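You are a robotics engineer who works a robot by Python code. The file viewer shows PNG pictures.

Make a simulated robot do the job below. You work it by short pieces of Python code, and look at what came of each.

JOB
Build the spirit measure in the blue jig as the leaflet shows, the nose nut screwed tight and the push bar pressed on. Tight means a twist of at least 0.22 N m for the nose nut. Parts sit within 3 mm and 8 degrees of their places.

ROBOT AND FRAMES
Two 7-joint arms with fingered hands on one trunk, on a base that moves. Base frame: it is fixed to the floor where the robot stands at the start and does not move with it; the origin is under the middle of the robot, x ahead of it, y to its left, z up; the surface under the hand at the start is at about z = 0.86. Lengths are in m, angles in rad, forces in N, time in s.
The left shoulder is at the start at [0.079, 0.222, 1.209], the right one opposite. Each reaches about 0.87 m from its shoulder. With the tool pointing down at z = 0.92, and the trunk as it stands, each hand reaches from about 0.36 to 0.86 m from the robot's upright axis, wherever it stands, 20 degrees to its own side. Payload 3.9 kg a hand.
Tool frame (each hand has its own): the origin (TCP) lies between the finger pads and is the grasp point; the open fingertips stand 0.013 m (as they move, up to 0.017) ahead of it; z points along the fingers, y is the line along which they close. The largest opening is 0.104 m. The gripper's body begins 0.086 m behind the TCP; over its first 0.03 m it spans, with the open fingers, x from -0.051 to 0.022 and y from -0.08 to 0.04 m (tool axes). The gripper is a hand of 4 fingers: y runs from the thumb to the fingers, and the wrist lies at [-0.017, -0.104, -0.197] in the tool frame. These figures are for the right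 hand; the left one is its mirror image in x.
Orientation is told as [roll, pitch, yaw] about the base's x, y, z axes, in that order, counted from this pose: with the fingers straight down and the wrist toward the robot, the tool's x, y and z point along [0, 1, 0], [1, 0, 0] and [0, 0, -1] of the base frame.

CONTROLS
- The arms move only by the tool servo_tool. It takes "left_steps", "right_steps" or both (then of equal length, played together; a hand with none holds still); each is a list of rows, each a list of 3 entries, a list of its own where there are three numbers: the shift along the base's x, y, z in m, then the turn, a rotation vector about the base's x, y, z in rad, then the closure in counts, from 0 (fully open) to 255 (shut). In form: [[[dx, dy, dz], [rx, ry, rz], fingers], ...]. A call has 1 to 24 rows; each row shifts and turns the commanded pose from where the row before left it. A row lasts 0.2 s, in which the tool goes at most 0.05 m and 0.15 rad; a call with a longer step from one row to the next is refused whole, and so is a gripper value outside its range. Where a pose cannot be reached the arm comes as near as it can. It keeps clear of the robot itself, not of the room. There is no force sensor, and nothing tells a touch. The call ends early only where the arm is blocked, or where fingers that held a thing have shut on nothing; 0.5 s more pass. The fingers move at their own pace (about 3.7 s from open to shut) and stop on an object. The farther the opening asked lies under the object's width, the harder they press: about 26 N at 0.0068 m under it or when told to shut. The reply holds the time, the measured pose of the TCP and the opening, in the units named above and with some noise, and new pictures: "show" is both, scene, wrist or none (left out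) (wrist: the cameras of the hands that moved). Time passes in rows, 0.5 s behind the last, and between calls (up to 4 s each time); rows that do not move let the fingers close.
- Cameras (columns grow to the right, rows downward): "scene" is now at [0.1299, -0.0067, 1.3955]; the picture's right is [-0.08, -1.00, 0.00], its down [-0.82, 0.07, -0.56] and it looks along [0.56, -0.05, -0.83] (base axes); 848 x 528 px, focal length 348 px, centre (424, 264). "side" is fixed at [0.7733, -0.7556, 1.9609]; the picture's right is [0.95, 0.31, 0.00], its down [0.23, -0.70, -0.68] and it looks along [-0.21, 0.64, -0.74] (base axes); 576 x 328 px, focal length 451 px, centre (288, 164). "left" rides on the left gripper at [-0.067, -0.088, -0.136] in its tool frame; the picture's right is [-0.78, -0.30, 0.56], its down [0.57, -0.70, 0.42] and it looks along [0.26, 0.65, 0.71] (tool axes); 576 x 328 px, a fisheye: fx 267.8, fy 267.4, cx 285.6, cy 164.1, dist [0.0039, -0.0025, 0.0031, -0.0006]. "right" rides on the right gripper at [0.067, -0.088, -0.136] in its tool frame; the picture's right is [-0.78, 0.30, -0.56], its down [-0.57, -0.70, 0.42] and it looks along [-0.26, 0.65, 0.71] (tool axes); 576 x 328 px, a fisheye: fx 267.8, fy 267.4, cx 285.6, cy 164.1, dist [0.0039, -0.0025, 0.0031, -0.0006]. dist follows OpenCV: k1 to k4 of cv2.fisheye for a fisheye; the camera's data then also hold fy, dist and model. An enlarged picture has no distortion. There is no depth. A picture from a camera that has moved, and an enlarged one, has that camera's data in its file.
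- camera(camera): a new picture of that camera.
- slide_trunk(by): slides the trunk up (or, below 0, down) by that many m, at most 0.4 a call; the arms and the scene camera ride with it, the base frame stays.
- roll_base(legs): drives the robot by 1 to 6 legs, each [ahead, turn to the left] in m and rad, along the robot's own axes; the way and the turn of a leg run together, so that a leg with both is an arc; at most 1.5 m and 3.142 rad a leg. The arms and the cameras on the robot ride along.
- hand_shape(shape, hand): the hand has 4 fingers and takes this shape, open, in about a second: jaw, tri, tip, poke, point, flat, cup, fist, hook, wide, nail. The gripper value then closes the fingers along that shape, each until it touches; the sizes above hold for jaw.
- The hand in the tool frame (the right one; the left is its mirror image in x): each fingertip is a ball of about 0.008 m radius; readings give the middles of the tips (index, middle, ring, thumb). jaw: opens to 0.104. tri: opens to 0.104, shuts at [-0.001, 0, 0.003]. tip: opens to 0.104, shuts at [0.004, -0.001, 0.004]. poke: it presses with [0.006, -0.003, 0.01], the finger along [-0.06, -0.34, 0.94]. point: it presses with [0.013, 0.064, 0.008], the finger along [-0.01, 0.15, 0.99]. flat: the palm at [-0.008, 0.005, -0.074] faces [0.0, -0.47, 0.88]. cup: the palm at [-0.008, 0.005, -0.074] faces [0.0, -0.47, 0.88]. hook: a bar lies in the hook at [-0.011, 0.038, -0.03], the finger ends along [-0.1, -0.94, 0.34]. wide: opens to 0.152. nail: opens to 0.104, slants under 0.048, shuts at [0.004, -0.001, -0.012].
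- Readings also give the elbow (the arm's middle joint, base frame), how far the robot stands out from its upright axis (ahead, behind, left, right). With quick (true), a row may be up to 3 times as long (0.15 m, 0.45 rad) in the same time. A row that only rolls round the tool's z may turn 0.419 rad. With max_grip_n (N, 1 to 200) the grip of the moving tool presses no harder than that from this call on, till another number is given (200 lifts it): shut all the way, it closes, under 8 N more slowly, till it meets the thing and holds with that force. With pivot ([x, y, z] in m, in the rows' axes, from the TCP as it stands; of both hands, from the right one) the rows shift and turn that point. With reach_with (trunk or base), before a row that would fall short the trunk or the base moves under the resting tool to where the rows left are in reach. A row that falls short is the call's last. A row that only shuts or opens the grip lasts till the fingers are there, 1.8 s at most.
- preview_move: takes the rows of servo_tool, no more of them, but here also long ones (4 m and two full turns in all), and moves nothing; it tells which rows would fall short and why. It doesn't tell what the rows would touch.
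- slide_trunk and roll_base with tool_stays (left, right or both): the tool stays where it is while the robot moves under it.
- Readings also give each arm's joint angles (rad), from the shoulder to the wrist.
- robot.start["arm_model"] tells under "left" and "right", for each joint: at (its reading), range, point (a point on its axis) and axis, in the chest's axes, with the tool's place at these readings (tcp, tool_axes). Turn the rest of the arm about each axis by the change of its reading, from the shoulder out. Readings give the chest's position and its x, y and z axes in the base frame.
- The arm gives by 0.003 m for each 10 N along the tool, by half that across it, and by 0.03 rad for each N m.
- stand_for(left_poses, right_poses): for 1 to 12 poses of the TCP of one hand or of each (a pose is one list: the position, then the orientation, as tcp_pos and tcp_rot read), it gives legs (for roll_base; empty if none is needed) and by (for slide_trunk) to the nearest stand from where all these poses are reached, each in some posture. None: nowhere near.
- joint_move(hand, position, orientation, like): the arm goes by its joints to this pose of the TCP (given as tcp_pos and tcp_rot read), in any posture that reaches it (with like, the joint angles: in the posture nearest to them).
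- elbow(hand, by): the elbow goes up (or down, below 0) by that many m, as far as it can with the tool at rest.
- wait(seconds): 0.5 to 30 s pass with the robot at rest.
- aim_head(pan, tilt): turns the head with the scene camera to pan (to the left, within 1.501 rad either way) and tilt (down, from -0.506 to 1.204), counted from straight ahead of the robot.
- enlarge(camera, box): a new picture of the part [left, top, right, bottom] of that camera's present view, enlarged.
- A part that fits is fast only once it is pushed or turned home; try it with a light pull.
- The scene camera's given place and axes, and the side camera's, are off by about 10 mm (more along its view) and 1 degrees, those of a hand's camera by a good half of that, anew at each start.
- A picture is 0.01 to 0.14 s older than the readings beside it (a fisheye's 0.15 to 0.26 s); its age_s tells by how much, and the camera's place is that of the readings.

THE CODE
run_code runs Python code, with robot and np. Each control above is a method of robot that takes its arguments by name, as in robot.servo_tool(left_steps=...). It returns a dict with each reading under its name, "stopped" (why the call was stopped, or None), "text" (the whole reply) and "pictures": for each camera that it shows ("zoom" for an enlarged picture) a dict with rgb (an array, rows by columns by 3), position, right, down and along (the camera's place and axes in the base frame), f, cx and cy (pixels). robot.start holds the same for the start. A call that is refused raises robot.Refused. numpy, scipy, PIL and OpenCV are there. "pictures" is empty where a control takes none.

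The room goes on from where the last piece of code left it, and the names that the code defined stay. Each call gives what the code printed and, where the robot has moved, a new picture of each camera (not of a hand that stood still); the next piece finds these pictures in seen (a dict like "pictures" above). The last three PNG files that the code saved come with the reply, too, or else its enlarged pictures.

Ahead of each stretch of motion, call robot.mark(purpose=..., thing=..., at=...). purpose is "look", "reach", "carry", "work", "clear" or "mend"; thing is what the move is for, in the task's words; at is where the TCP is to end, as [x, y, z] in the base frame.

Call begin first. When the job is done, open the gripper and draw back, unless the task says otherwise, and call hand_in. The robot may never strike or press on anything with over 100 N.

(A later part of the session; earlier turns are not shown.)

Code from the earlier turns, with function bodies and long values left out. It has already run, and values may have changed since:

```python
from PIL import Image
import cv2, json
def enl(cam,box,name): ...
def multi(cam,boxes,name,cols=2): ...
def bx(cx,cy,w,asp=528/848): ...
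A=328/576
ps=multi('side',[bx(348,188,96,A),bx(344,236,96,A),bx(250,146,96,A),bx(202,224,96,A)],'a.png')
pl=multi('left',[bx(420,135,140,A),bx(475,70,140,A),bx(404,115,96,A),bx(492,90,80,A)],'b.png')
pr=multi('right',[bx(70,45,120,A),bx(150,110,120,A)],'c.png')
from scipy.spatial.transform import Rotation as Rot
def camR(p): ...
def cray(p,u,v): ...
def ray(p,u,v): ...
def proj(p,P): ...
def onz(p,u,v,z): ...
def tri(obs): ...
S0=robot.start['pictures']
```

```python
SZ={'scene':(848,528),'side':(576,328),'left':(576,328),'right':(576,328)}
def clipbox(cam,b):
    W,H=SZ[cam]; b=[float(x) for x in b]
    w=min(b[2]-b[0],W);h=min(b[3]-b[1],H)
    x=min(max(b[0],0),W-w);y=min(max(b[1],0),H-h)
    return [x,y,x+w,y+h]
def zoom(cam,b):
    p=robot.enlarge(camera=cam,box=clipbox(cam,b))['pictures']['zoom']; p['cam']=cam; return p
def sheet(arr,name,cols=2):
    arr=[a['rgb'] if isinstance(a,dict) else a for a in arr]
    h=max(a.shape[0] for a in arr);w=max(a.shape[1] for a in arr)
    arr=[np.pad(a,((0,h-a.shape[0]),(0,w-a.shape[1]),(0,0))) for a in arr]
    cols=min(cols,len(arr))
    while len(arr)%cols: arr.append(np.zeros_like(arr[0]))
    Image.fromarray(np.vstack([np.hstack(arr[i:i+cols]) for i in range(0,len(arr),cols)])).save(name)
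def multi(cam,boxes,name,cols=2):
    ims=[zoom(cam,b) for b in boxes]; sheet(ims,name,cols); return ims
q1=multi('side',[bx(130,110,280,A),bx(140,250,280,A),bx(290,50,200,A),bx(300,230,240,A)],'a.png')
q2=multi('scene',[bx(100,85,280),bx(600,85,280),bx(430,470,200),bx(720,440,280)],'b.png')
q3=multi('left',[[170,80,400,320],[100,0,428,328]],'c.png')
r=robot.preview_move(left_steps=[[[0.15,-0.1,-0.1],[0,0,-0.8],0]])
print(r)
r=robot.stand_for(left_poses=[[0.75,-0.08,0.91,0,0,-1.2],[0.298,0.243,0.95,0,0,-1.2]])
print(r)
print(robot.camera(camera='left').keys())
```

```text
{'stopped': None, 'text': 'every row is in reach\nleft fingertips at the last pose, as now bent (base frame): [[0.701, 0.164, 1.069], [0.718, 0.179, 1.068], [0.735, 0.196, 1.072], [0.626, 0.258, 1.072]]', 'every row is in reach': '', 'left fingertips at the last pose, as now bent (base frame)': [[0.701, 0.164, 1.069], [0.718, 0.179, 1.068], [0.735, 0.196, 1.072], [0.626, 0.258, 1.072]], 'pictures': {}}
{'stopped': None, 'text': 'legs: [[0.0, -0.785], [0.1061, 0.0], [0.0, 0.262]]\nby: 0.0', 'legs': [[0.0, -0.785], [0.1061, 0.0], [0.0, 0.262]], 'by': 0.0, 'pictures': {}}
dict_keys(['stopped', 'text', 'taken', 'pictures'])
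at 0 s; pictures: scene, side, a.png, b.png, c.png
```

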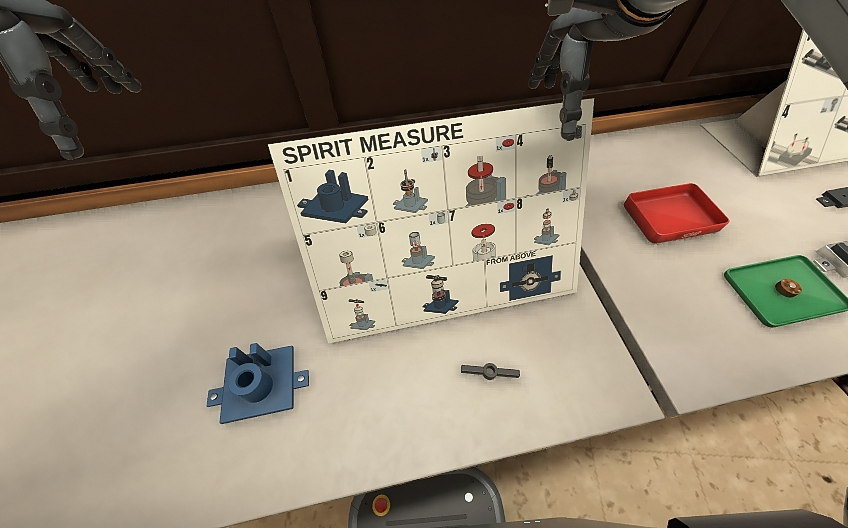

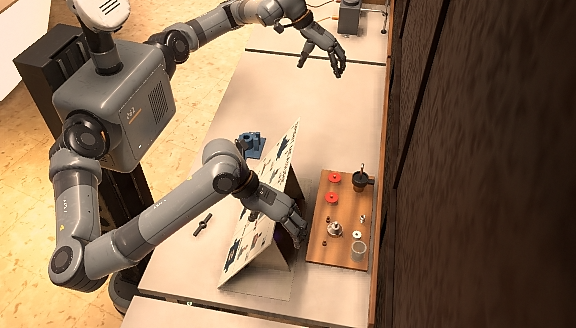

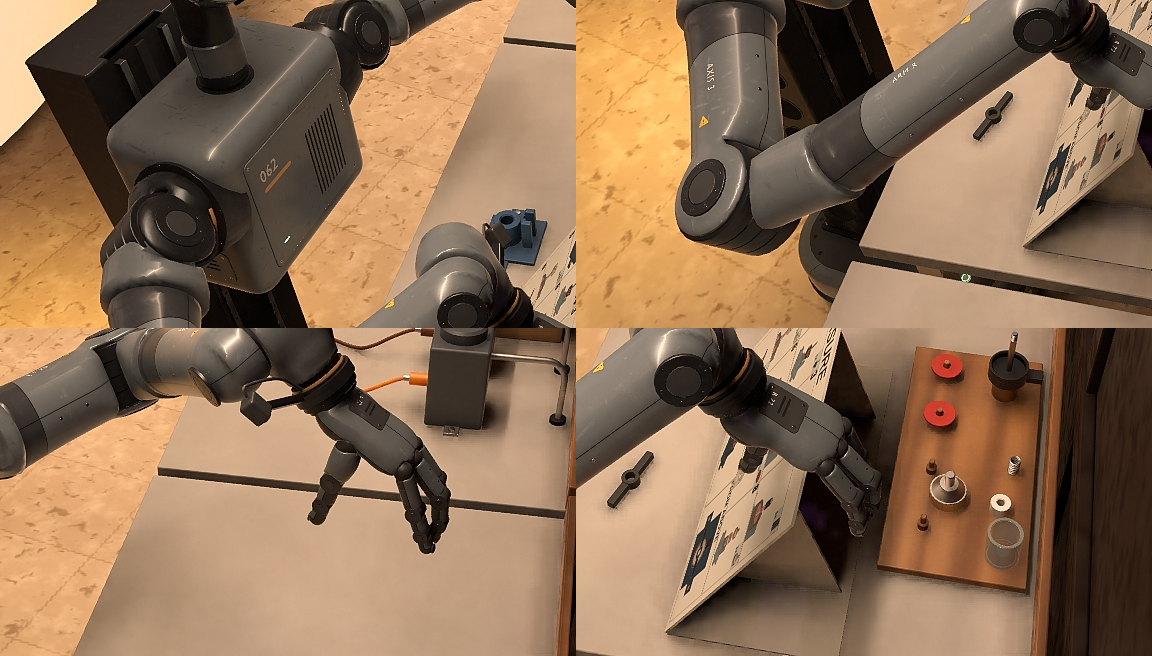

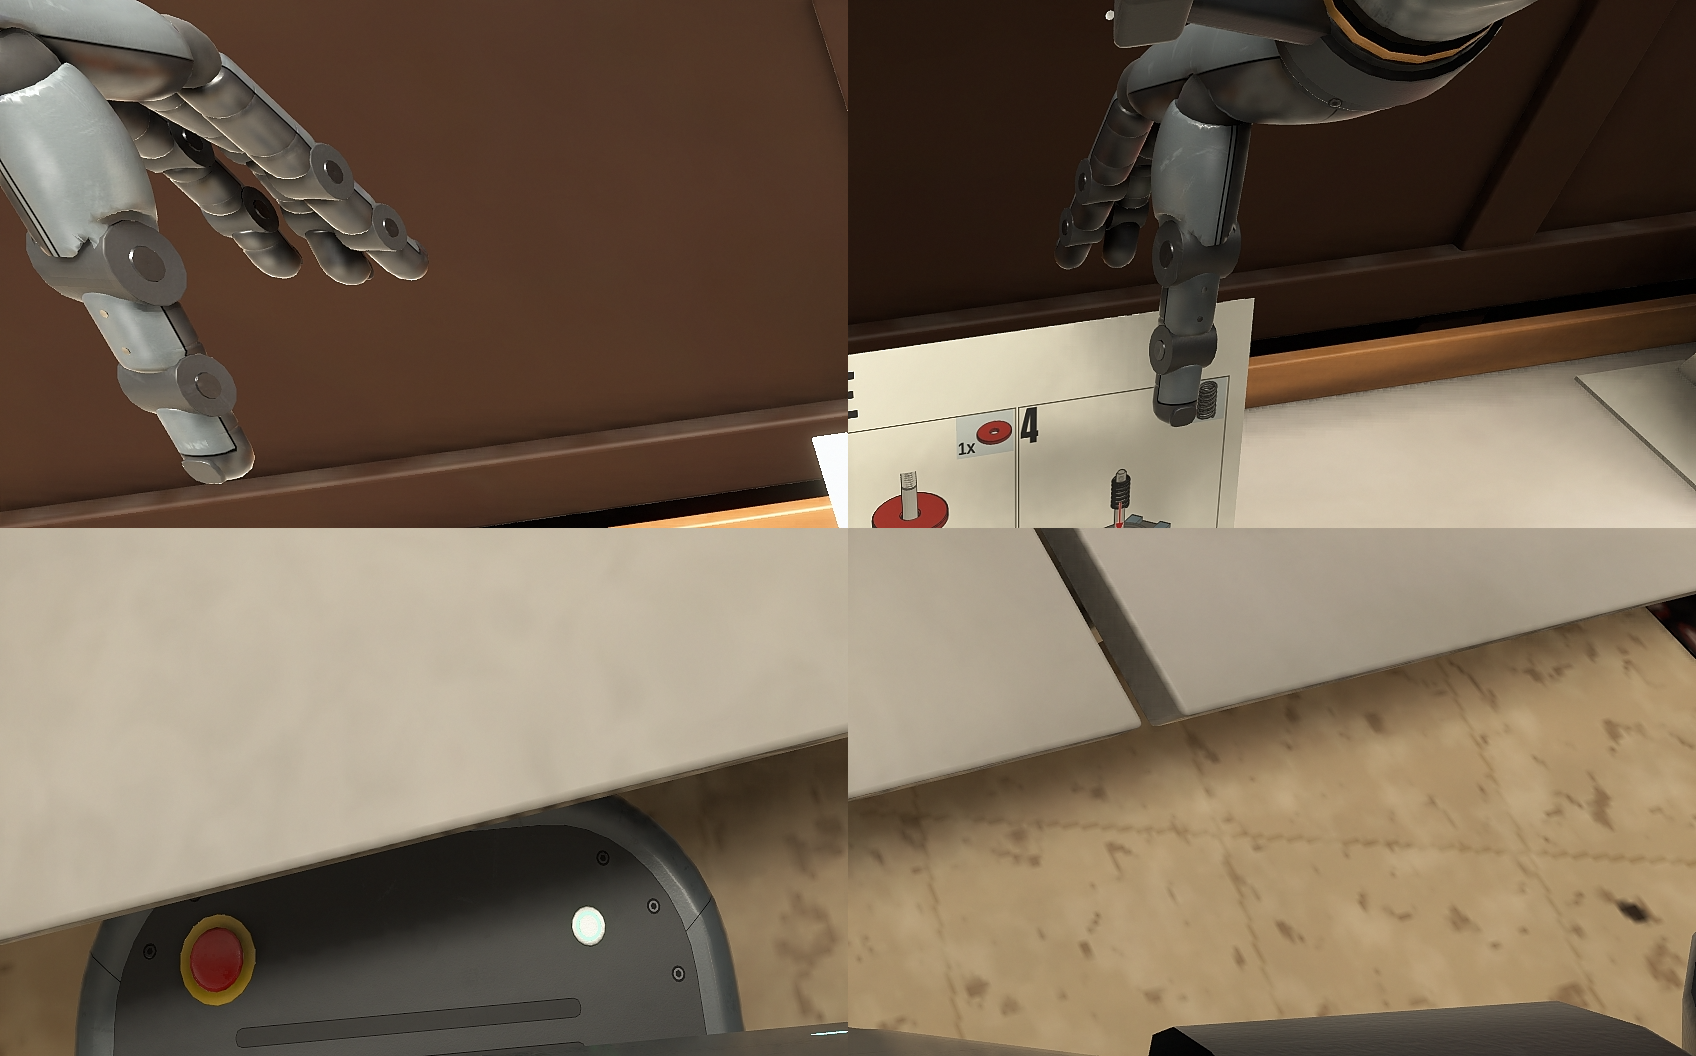

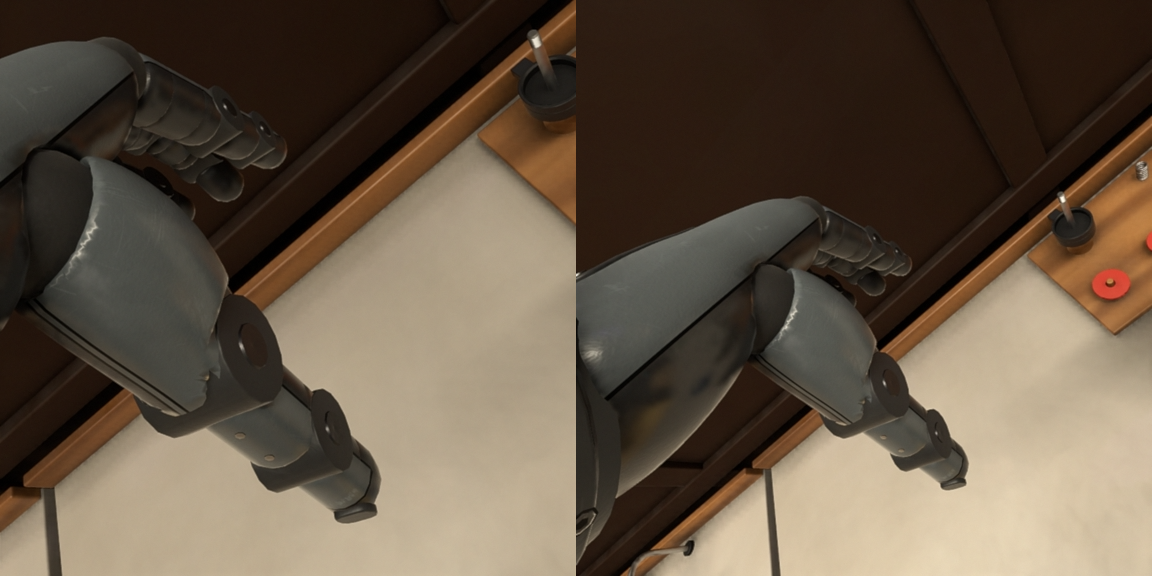

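```python
CAL={c:np.zeros(6) for c in SZ}   # rotation (cam axes), translation (cam axes)
def corr(p,cal=None):
    cal=CAL[p['cam']] if cal is None else cal
    R0=p.get('R0'); R0=camR(p) if R0 is None else R0
    D=R0@Rot.from_rotvec(cal[:3]).as_matrix()@R0.T
    R=D@camR(p); q=dict(p); q.update(position=p['position']+R0@cal[3:6],right=R[:,0],down=R[:,1],along=R[:,2]); return q
def snap(cam):
    p=robot.camera(camera=cam)['pictures'][cam]; p['cam']=cam; return p
def view(cam,P,size,n=400,base=None,up=(0,0,1)):
    base=base or snap(cam); cb=corr(base); P=np.array(P,float)
    uv=proj(cb,P); o,al=ray(base,*uv); dist=np.linalg.norm(P-cb['position'])
    rt=np.cross(al,up); rt/=np.linalg.norm(rt); dn=np.cross(al,rt)
    v=dict(cam=cam,position=base['position'],right=rt,down=dn,along=al,f=n*dist/size,cx=n/2,cy=n/2,R0=camR(base))
    ang=np.linspace(0,2*np.pi,16)
    cs=np.array([proj(base,o+ray(v,n/2+n*.55*np.cos(a),n/2+n*.55*np.sin(a))[1]) for a in ang])
    b=[*cs.min(0),*cs.max(0)]
    W,H=SZ[cam]; b=[max(0,b[0]),max(0,b[1]),min(W,b[2]),min(H,b[3])]
    if b[2]-b[0]<3 or b[3]-b[1]<3: v['rgb']=np.zeros((n,n,3),np.uint8); return v
    for i in (0,1):
        if b[i+2]-b[i]<24: m=(b[i]+b[i+2])/2; b[i]=m-12;b[i+2]=m+12
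    z=zoom(cam,b)
    K=lambda p:np.array([[p['f'],0,p['cx']-.5],[0,p.get('fy',p['f']),p['cy']-.5],[0,0,1]])
    Hm=K(z)@camR(base).T@camR(v)@np.linalg.inv(K(v))
    v['rgb']=cv2.warpPerspective(z['rgb'],Hm,(n,n),flags=cv2.INTER_CUBIC|cv2.WARP_INVERSE_MAP)
    return v
def circ(c,r,ax=(0,0,1),n=48):
    ax=np.array(ax,float);ax/=np.linalg.norm(ax);a=np.cross(ax,[1,0.1,0]);a/=np.linalg.norm(a);b=np.cross(ax,a)
    t=np.linspace(0,2*np.pi,n,endpoint=False); return np.array(c)+r*(np.outer(np.cos(t),a)+np.outer(np.sin(t),b))
def draw(v,pts=(),dots=(),label='',gamma=1,ticks=True):
    im=(255*(v['rgb']/255.)**gamma).astype(np.uint8).copy(); c=corr(v); n=im.shape[0]
    if ticks:
      for t in range(0,max(im.shape),50):
        cv2.line(im,(t,0),(t,6),(255,255,0),1);cv2.line(im,(0,t),(6,t),(255,255,0),1)
    for P in pts:
        u=proj(c,P); cv2.drawMarker(im,(int(u[0]),int(u[1])),(0,255,0),cv2.MARKER_CROSS,9,1)
    cols=[(0,255,0),(0,255,255),(255,0,255),(255,255,0)]
    for i,Ps in enumerate(dots):
        for u in np.atleast_2d(proj(c,Ps)):
            if abs(u).max()<5000: cv2.circle(im,(int(u[0]),int(u[1])),1,cols[i%4],-1)
    cv2.putText(im,label,(10,n-8),cv2.FONT_HERSHEY_SIMPLEX,0.5,(0,255,255),1)
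    return im
B0={c:snap(c) for c in SZ}
F={'stem':([0.7035,0.1562,0.9913],['side','left','right']),
   'white':([0.7347,-0.0214,0.8922],['side','left','right']),
   'nut':([0.6723,-0.0217,0.9218],['side','left','right']),
   'TL':([0.5133,0.1533,1.1236],['side','left','scene']),
   'scrR':(onz(B0['scene'],301,378,.868),['left','scene']),
   'scrL':(onz(B0['scene'],213.5,396,.868),['side','scene']),
   'tabc':([0.2011,-0.3576,0.86],['side','scene']),
   'BL':([0.3518,0.1291,0.86],['left','scene'])}
V={};ims=[]
for k,(P,cs) in F.items():
    for c in cs:
        V[k,c]=view(c,P,0.07,base=B0[c]); ims.append(draw(V[k,c],label=k+' '+c))
sheet(ims[:12],'a.png',4); sheet(ims[12:],'b.png',4)
```

```text
at 0 s; pictures: a.png, b.png
```

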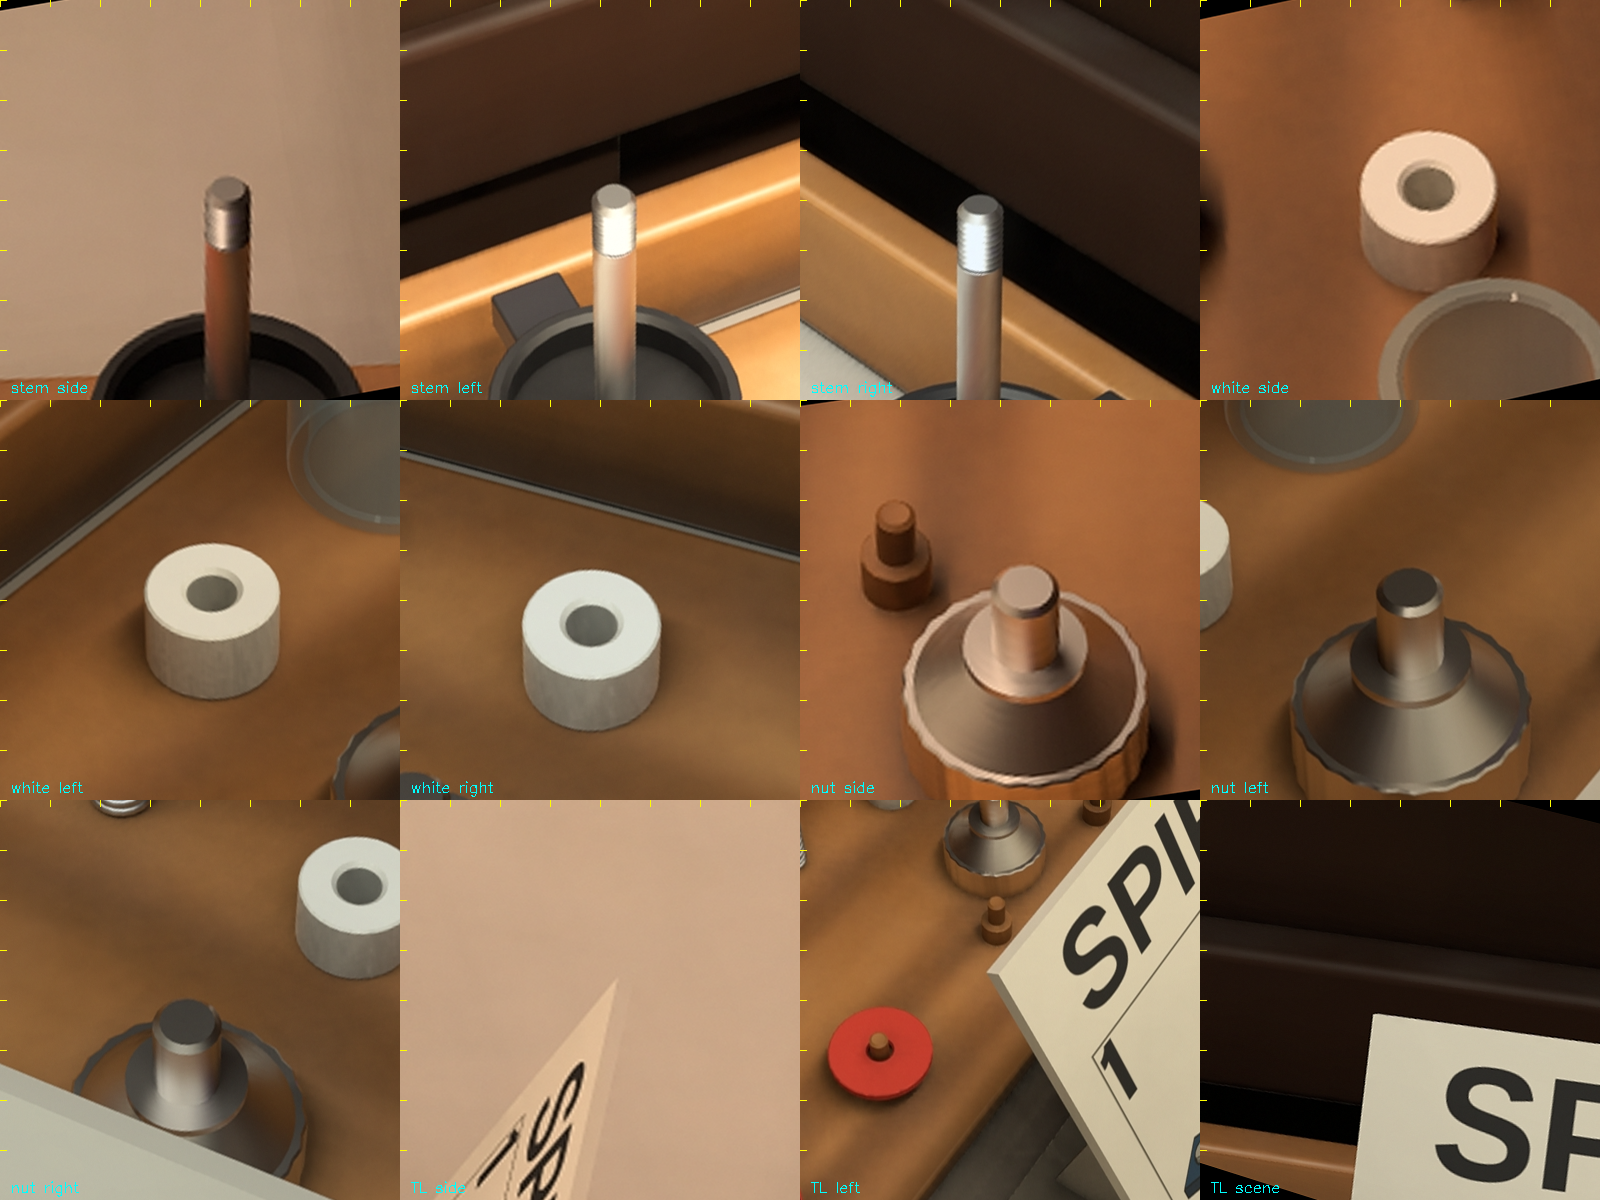

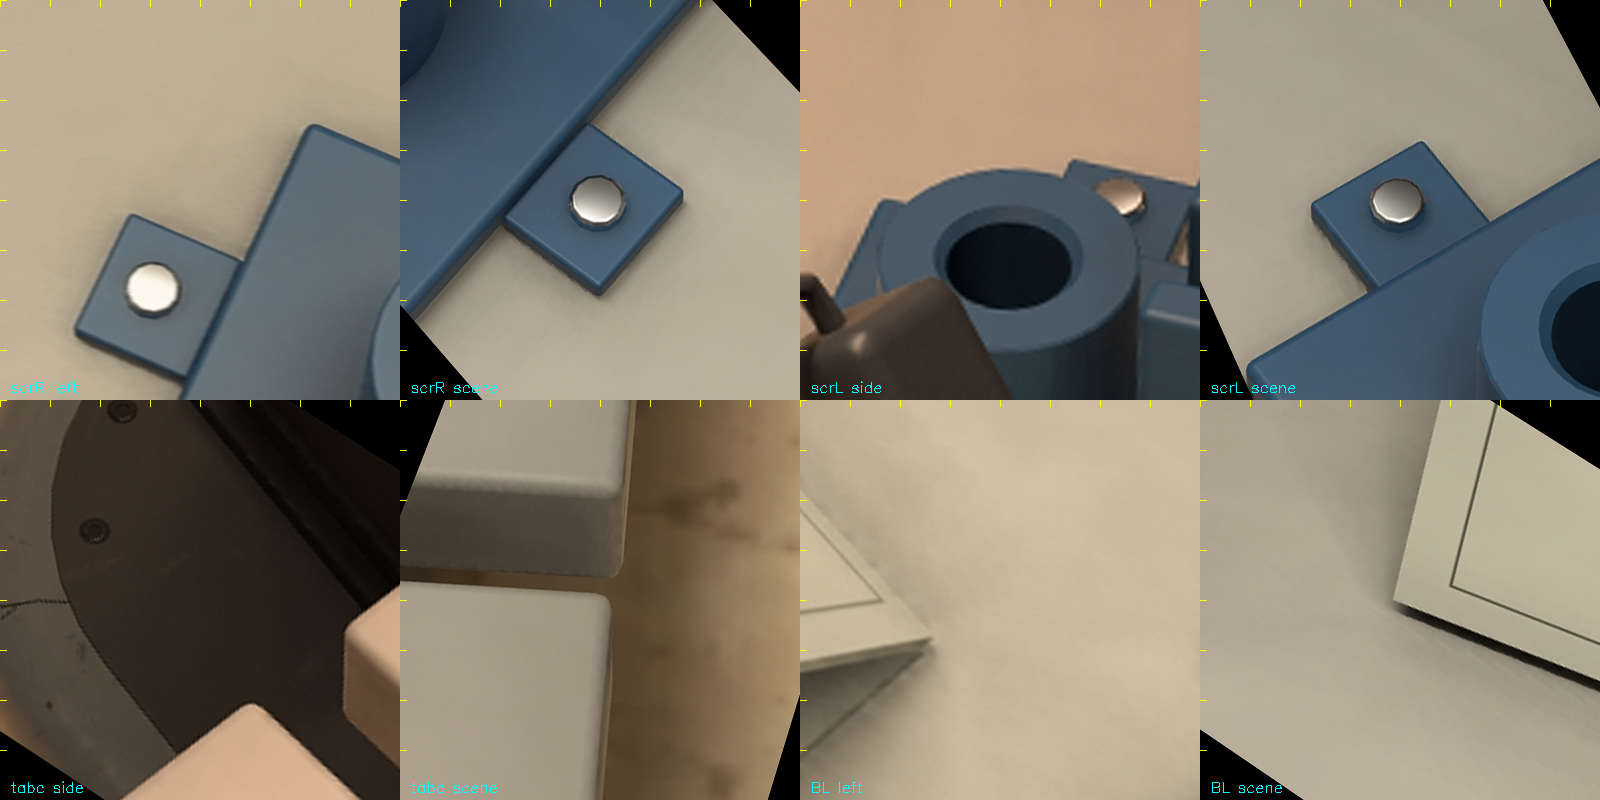

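```python
from scipy.optimize import least_squares
OBS=[]  # (name, view, u, v, sigma_m)
def ob(k,c,u,v,s=0.0003,vk=None): OBS.append((k,V[vk or k,c],u%400,v%400,s))
ob('stem','side',228,190);ob('stem','left',614,196);ob('stem','right',980,205)
ob('white','side',1428,186);ob('white','left',212,590);ob('white','right',592,623)
ob('nut','side',1025,588);ob('nut','left',1409,588);ob('nut','right',187,1022)
ob('TL','side',617,979,.001);ob('TL','left',999,974);ob('TL','scene',1373,1014)
ob('scrR','left',153,288);ob('scrR','scene',597,199)
ob('scrL','side',1120,196);ob('scrL','scene',1397,201)
ob('jig','side',1009,259,vk='scrL')
ob('tabc','side',343,632,.001);ob('tabc','scene',610,595,.001)
ob('BL','left',932,637,.0005);ob('BL','scene',1393,601)
th=tri([(q2[0],149,262),(q3[0],252,348)])[0]; th2=tri([(q2[0],208,386),(q3[0],332,428)])[0]; print(th,th2)
lw=tri([(B0['scene'],507.5,142.5),(B0['right'],163,226)])[0]; lw2=tri([(B0['scene'],508.5,206.5),(B0['right'],131,293)])[0]
F2={'jig':([0.2981,0.2428,0.8945],['scene']),
 'bar':([0.2928,-0.1131,0.8698],['scene','side']),
 'th':(th,['scene','left']),'th2':(th2,['scene','left']),
 'lw':(lw,['scene','right']),'lw2':(lw2,['scene','right']),
 'peg1':([0.6261,0.1648,0.9014],['side','left']),'peg2':([0.6363,0.0861,0.9008],['side','left']),
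 'spring':([0.7389,0.0377,0.89],['side','left','right']),'glass':([0.7495,-0.0801,0.905],['side','left','right']),
 'cup':([0.7035,0.1562,0.92],['side','left','right'])}
ims=[]
for k,(P,cs) in F2.items():
    for c in cs:
        V[k,c]=view(c,P,0.09 if k in('cup','glass','bar') else 0.07,base=B0[c]); ims.append(draw(V[k,c],label=k+' '+c,gamma=.8))
sheet(ims[:12],'a.png',4); sheet(ims[12:],'b.png',4)
```

```text
[0.4775 0.3063 1.222 ] [0.4684 0.3135 1.1855]
at 0 s; pictures: a.png, b.png
```

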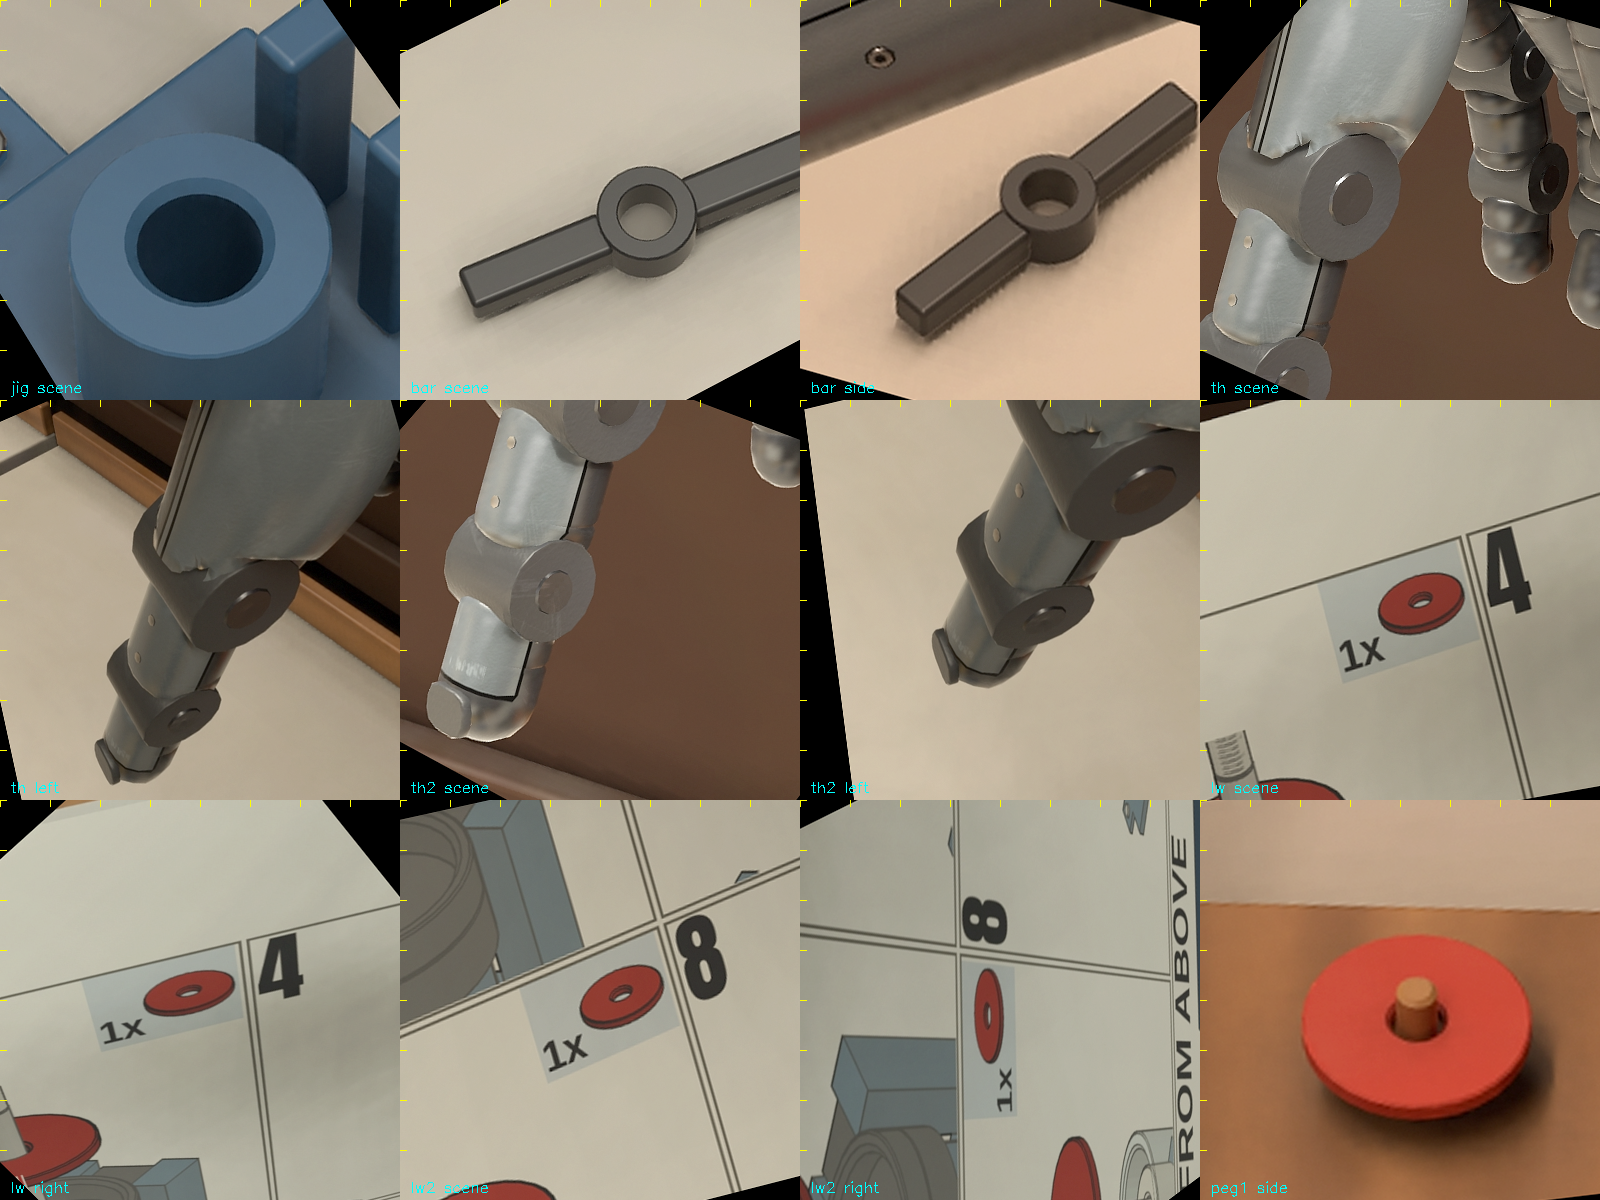

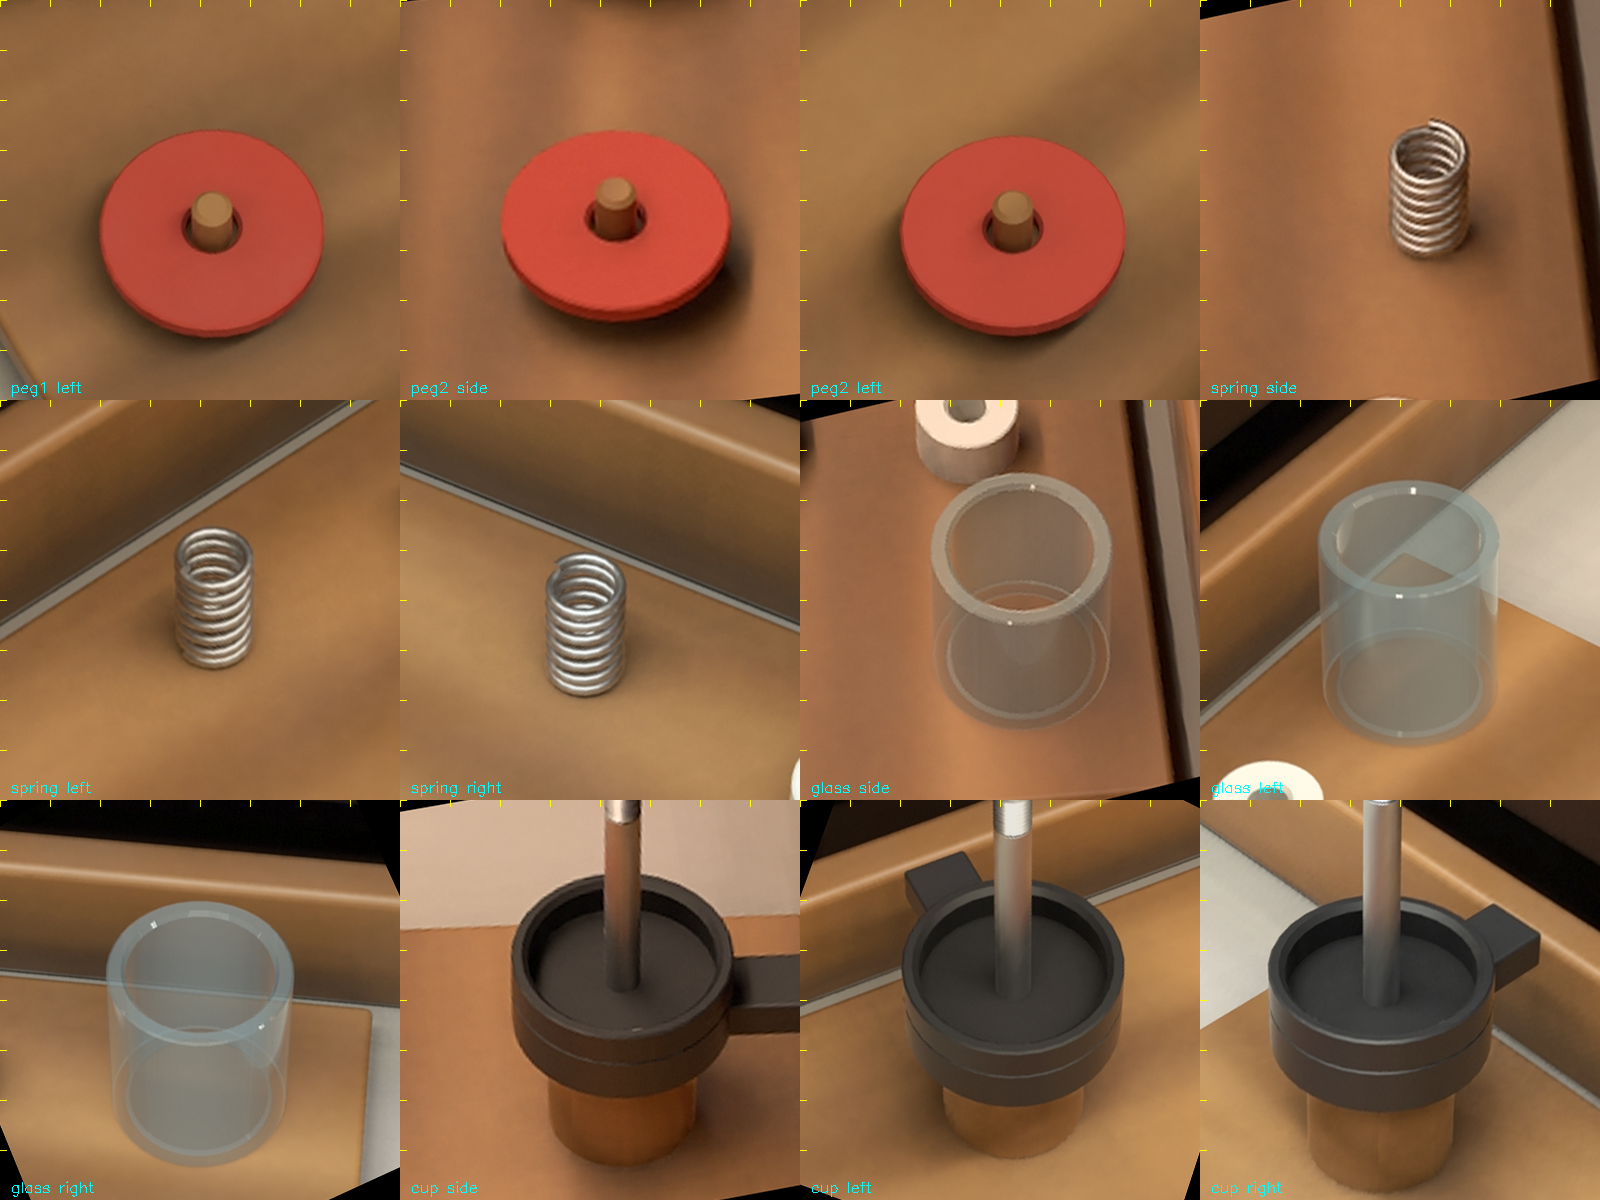

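```python
ob('jig','scene',200.5,242);ob('bar','scene',647,212);ob('bar','side',1049,192)
ob('th','scene',1351,199,.0002);ob('th','left',248,607,.0002);ob('th2','scene',553,592,.0002);ob('th2','left',1046,620,.0002)
ob('lw','scene',1421,600);ob('lw','right',189,991);ob('lw2','scene',621.5,993.5);ob('lw2','right',987,1015.5)
ob('peg1','side',1417,990);ob('peg1','left',212,207);ob('peg2','side',616,190);ob('peg2','left',1013,205)
ob('w1','side',1417,1021,vk='peg1');ob('w1','left',212,228,vk='peg1');ob('w2','side',616,218,vk='peg2');ob('w2','left',1013,229,vk='peg2')
ob('spring','side',1429,152,.0005);ob('spring','left',213,557,.0005);ob('spring','right',586,583,.0005)
ob('glass','side',1022,548);ob('glass','left',1409,538);ob('glass','right',200.5,972)
ob('glassb','side',1021,656,.0005,'glass');ob('glassb','left',1410,686,.0005,'glass');ob('glassb','right',199,1094,.0005,'glass')
ob('cup','side',623,955);ob('cup','left',1013.5,965);ob('cup','right',1382,968)
CONS=[lambda P:(P['stem'][:2]-P['cup'][:2])/.0005, lambda P:(P['glass'][:2]-P['glassb'][:2])/.0002,
      lambda P:(P['peg1'][2:]-P['peg2'][2:])/.0001,lambda P:(P['w1'][2:]-P['w2'][2:])/.0001,lambda P:(P['scrL'][2:]-P['scrR'][2:])/.0001,
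      lambda P:((P['scrL']+P['scrR'])[:2]/2-P['jig'][:2])/.0002, lambda P:(P['tabc'][2:]-.86)/.004]
SIG={'scene':[.012]*3+[.007,.007,.012],'side':[.012]*3+[.007,.007,.015],'left':[.007]*3+[.004,.004,.006],'right':[.007]*3+[.004,.004,.006]}
PT={}
def BA(verbose=True,loss='soft_l1'):
    names=sorted({o[0] for o in OBS}); cams=list(SZ)
    for k in names:
        if k not in PT: PT[k]=tri([(corr(o[1]),o[2],o[3]) for o in OBS if o[0]==k])[0]
    pre=[]
    for k,v,u,w,s in OBS:
        o,d=ray(v,u,w); R0=v.get('R0'); R0=camR(v) if R0 is None else R0
        dc=R0.T@d; a=np.cross(dc,R0.T@np.array([0,0,1.]));a/=np.linalg.norm(a);b=np.cross(dc,a)
        pre.append((names.index(k),cams.index(v['cam']),o,R0,np.array([a,b]),s))
    def res(x):
        C=x[:24].reshape(4,6);X=x[24:].reshape(-1,3);Rs=Rot.from_rotvec(C[:,:3].copy()).as_matrix();r=[]
        for i,c,o,R0,ab,s in pre: r.append(ab@(Rs[c].T@(R0.T@(X[i]-o)-C[c,3:]))/s)
        P=dict(zip(names,X))
        r+=[f(P) for f in CONS]; r+=[C[i]/SIG[c] for i,c in enumerate(cams)]
        return np.concatenate(r)
    x0=np.r_[np.concatenate([CAL[c] for c in cams]),np.concatenate([PT[k] for k in names])]
    s=least_squares(res,x0,loss=loss,f_scale=2.5,x_scale=0.001)
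    cov=np.linalg.inv(s.jac.T@s.jac); sd=np.sqrt(np.diag(cov))
    for i,c in enumerate(cams): CAL[c]=s.x[6*i:6*i+6].copy(); print(c,CAL[c],'sd',sd[6*i:6*i+6])
    for i,k in enumerate(names):
        PT[k]=s.x[24+3*i:27+3*i].copy()
        if verbose is True or (verbose and k in verbose): print(k,PT[k],'sd',np.round(1000*sd[24+3*i:27+3*i],1),'res mm',[(o[1]['cam'][:2],*np.round(s.fun[2*j:2*j+2]*o[4]*1000,1).tolist()) for j,o in enumerate(OBS) if o[0]==k])
    print('cost',s.cost)
BA()
```

```text
scene [-0.0032 -0.0076  0.0118  0.     -0.0097  0.0148] sd [0.005  0.0049 0.0043 0.0034 0.0033 0.0043]
side [-0.0034 -0.0022  0.0068 -0.0036 -0.0014 -0.0053] sd [0.0032 0.0036 0.0041 0.0048 0.0042 0.0094]
left [ 0.     -0.0047 -0.0002 -0.0002  0.003  -0.0057] sd [0.0036 0.0041 0.0035 0.0032 0.003  0.0036]
right [ 0.0035  0.0049 -0.0004  0.0001 -0.      0.0054] sd [0.0045 0.0045 0.0038 0.003  0.0028 0.0034]
BL [0.3617 0.1311 0.8672] sd [3.7 3.1 4.2] res mm [('le', 0.1, 0.0), ('sc', 0.1, -0.0)]
TL [0.5118 0.1507 1.127 ] sd [3.4 2.8 2.9] res mm [('si', 0.0, -0.2), ('le', 0.0, 0.0), ('sc', 0.0, -0.0)]
bar [ 0.2953 -0.1129  0.8748] sd [3.8 3.3 3.5] res mm [('sc', 0.0, 0.0), ('si', 0.0, -0.0)]
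cup [0.7037 0.1538 0.9289] sd [3.9 3.2 3.8] res mm [('si', -0.1, 0.2), ('le', -0.2, -0.1), ('ri', 0.0, -0.0)]
glass [ 0.7488 -0.084   0.9203] sd [4.  3.3 3.8] res mm [('si', -0.2, 0.1), ('le', -0.0, 0.0), ('ri', -0.0, -0.1)]
glassb [ 0.7488 -0.084   0.8749] sd [4.  3.3 4.1] res mm [('si', 0.1, -0.1), ('le', -0.2, -0.0), ('ri', 0.2, 0.1)]
jig [0.3027 0.2292 0.9122] sd [3.9 3.4 3.9] res mm [('si', 0.0, -0.1), ('sc', -0.1, 0.1)]
lw [ 0.5321 -0.1512  1.0919] sd [3.4 3.  3.1] res mm [('sc', -0.1, -0.0), ('ri', 0.1, 0.0)]
lw2 [ 0.4877 -0.1568  1.0156] sd [3.4 3.1 3.2] res mm [('sc', 0.0, -0.0), ('ri', -0.0, 0.0)]
nut [ 0.6711 -0.0254  0.9209] sd [3.7 3.  3.7] res mm [('si', 0.1, 0.0), ('le', 0.1, -0.0), ('ri', -0.1, 0.0)]
peg1 [0.6234 0.1639 0.8967] sd [3.7 3.2 3.8] res mm [('si', -0.0, -0.0), ('le', -0.0, -0.1)]
peg2 [0.6333 0.0843 0.8967] sd [3.7 3.  3.8] res mm [('si', 0.0, 0.0), ('le', -0.0, 0.0)]
scrL [0.2951 0.2907 0.8703] sd [4.  3.7 4.3] res mm [('si', 0.0, 0.1), ('sc', 0.0, -0.1)]
scrR [0.3101 0.1678 0.8703] sd [3.8 3.1 4.3] res mm [('le', -0.1, -0.0), ('sc', -0.0, -0.1)]
spring [0.7388 0.0345 0.8973] sd [4.  3.1 3.9] res mm [('si', 0.0, 0.1), ('le', 0.0, -0.1), ('ri', -0.1, -0.0)]
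stem [0.7039 0.1538 0.9887] sd [3.9 3.1 3.5] res mm [('si', 0.0, -0.2), ('le', 0.1, 0.1), ('ri', 0.0, 0.1)]
tabc [ 0.2115 -0.3462  0.8601] sd [4.4 4.6 3.4] res mm [('si', -0.1, -0.0), ('sc', -0.1, 0.1)]
th [0.4779 0.3011 1.2246] sd [3.5 3.4 3.2] res mm [('sc', -0.1, -0.0), ('le', 0.1, 0.0)]
th2 [0.4665 0.3053 1.1924] sd [3.5 3.4 3.1] res mm [('sc', 0.1, 0.0), ('le', -0.1, -0.0)]
w1 [0.6233 0.1638 0.8886] sd [3.7 3.2 3.9] res mm [('si', -0.1, -0.1), ('le', 0.1, -0.1)]
w2 [0.6333 0.0844 0.8886] sd [3.7 3.  3.9] res mm [('si', 0.0, 0.1), ('le', -0.0, 0.1)]
white [ 0.7342 -0.0252  0.8907] sd [4.  3.2 3.9] res mm [('si', 0.1, -0.0), ('le', 0.1, 0.1), ('ri', 0.0, -0.1)]
cost 7.989264209965924
at 0 s; pictures: none, as the robot has not moved
```

```python
for q in ps: q['cam']='side'
for q in pl: q['cam']='left'
for q in pr: q['cam']='right'
TH=np.radians(6.96); U=np.array([np.cos(TH),np.sin(TH),0]); Vv=np.array([-np.sin(TH),np.cos(TH),0]); Z=np.array([0,0,1.])
def uvz(P): return np.array([P@U,P@Vv,P[2]])
def ctri(obs): return tri([(corr(p),u,v) for p,u,v in obs])
P,e=ctri([(pr[0],440,468),(q3[1],1045-576,152)]);print('wall',P,uvz(P),e)
P,e=ctri([(pl[1],950-576,86),(B0['right'],287,148)]);print('rail',P,uvz(P),e)
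for k in PT: print(k,uvz(PT[k]))
cs=corr(q1[3])
for nm,u,v in [('foot far',895-576,371-328),('stand foot L',875-576,418-328),('stand foot R',842-576,593-328),('leaflet BR',666-576,633-328),('board',917-576,348-328),('board',1028-576,592-328)]:
    print(nm,uvz(onz(cs,u,v,.865)))
print('table far left corner',uvz(onz(corr(q1[2]),160,476-328,.86)))
print('machine',uvz(onz(corr(q1[2]),427,424-328,.86)))
# chest front corners seen by side camera, assuming y=+-0.13
c=corr(q1[0])
def ony(p,u,v,y):
    o,d=ray(p,u,v); return o+d*(y-o[1])/d[1]
for nm,u,v in [('chest bottom front right',268,293),('chest top front right',240,180),('column top back right',27,62),('column top front right',85,90),('col front left low',318,326),('col front right low',225,300)]:
    print(nm,[ony(c,u,v,y) for y in(-.14,-.1,.1)])
print('chest bottom front left',ony(c,361,170,.14))
w=multi('side',[bx(135,200,130,A),bx(70,70,160,A),bx(130,285,130,A),bx(100,140,130,A)],'a.png')
sheet([(255*(x['rgb']/255.)**.5).astype(np.uint8) for x in w],'a.png')
lug=[view(c,PT['cup']+[0.02,0.0,-0.01],0.09,base=B0[c],n=500) for c in('side','left','right')]
jg=[view(c,PT['jig']+[0.02,0.0,0.0],0.11,base=B0[c],n=500) for c in('side','scene','left')]
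sheet([draw(v,gamma=.7) for v in lug+jg],'b.png',3)
```

```text
wall [0.8067 0.1173 0.9567] [0.8149 0.0187 0.9567] [0.0034 0.0034]
rail [ 0.8179 -0.2625  0.9132] [ 0.78   -0.3597  0.9132] [0.0094 0.0094]
BL [0.375  0.0863 0.8672]
TL [0.5263 0.0876 1.127 ]
bar [ 0.2794 -0.1478  0.8748]
cup [0.7172 0.0674 0.9289]
glass [ 0.7331 -0.1741  0.9203]
glassb [ 0.7331 -0.1741  0.8749]
jig [0.3282 0.1908 0.9122]
lw [ 0.5099 -0.2145  1.0919]
lw2 [ 0.4651 -0.2147  1.0156]
nut [ 0.6631 -0.1065  0.9209]
peg1 [0.6386 0.0871 0.8967]
peg2 [0.6388 0.007  0.8967]
scrL [0.3282 0.2528 0.8703]
scrR [0.3281 0.1289 0.8703]
spring [ 0.7375 -0.0553  0.8973]
stem [0.7174 0.0673 0.9887]
tabc [ 0.168  -0.3692  0.8601]
th [0.5109 0.2409 1.2246]
th2 [0.5001 0.2465 1.1924]
w1 [0.6386 0.0871 0.8886]
w2 [0.6388 0.007  0.8886]
white [ 0.7258 -0.1139  0.8907]
foot far [0.5707 0.0857 0.865 ]
stand foot L [0.5572 0.0027 0.865 ]
stand foot R [ 0.561  -0.2507  0.865 ]
leaflet BR [ 0.3794 -0.3341  0.865 ]
board [0.594  0.1317 0.865 ]
board [ 0.7673 -0.211   0.865 ]
table far left corner [0.177  0.7537 0.86  ]
machine [0.5534 0.9663 0.86  ]
chest bottom front right [array([ 0.1304, -0.14  ,  1.0738]), array([ 0.089 , -0.1   ,  1.0161]), array([-0.1178,  0.1   ,  0.728 ])]
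chest top front right [array([ 0.1551, -0.14  ,  1.2738]), array([ 0.1153, -0.1   ,  1.2291]), array([-0.0836,  0.1   ,  1.0056])]
column top back right [array([-0.0727, -0.14  ,  1.3836]), array([-0.1272, -0.1   ,  1.346 ]), array([-0.3997,  0.1   ,  1.158 ])]
column top front right [array([-0.0092, -0.14  ,  1.3606]), array([-0.0596, -0.1   ,  1.3215]), array([-0.3115,  0.1   ,  1.126 ])]
col front left low [array([ 0.1912, -0.14  ,  1.0291]), array([ 0.1537, -0.1   ,  0.9686]), array([-0.0335,  0.1   ,  0.6661])]
col front right low [array([ 0.053 , -0.14  ,  1.0333]), array([ 0.0067, -0.1   ,  0.973 ]), array([-0.2252,  0.1   ,  0.6718])]
chest bottom front left [0.1123 0.14   1.0436]
at 0 s; pictures: a.png, b.png
```

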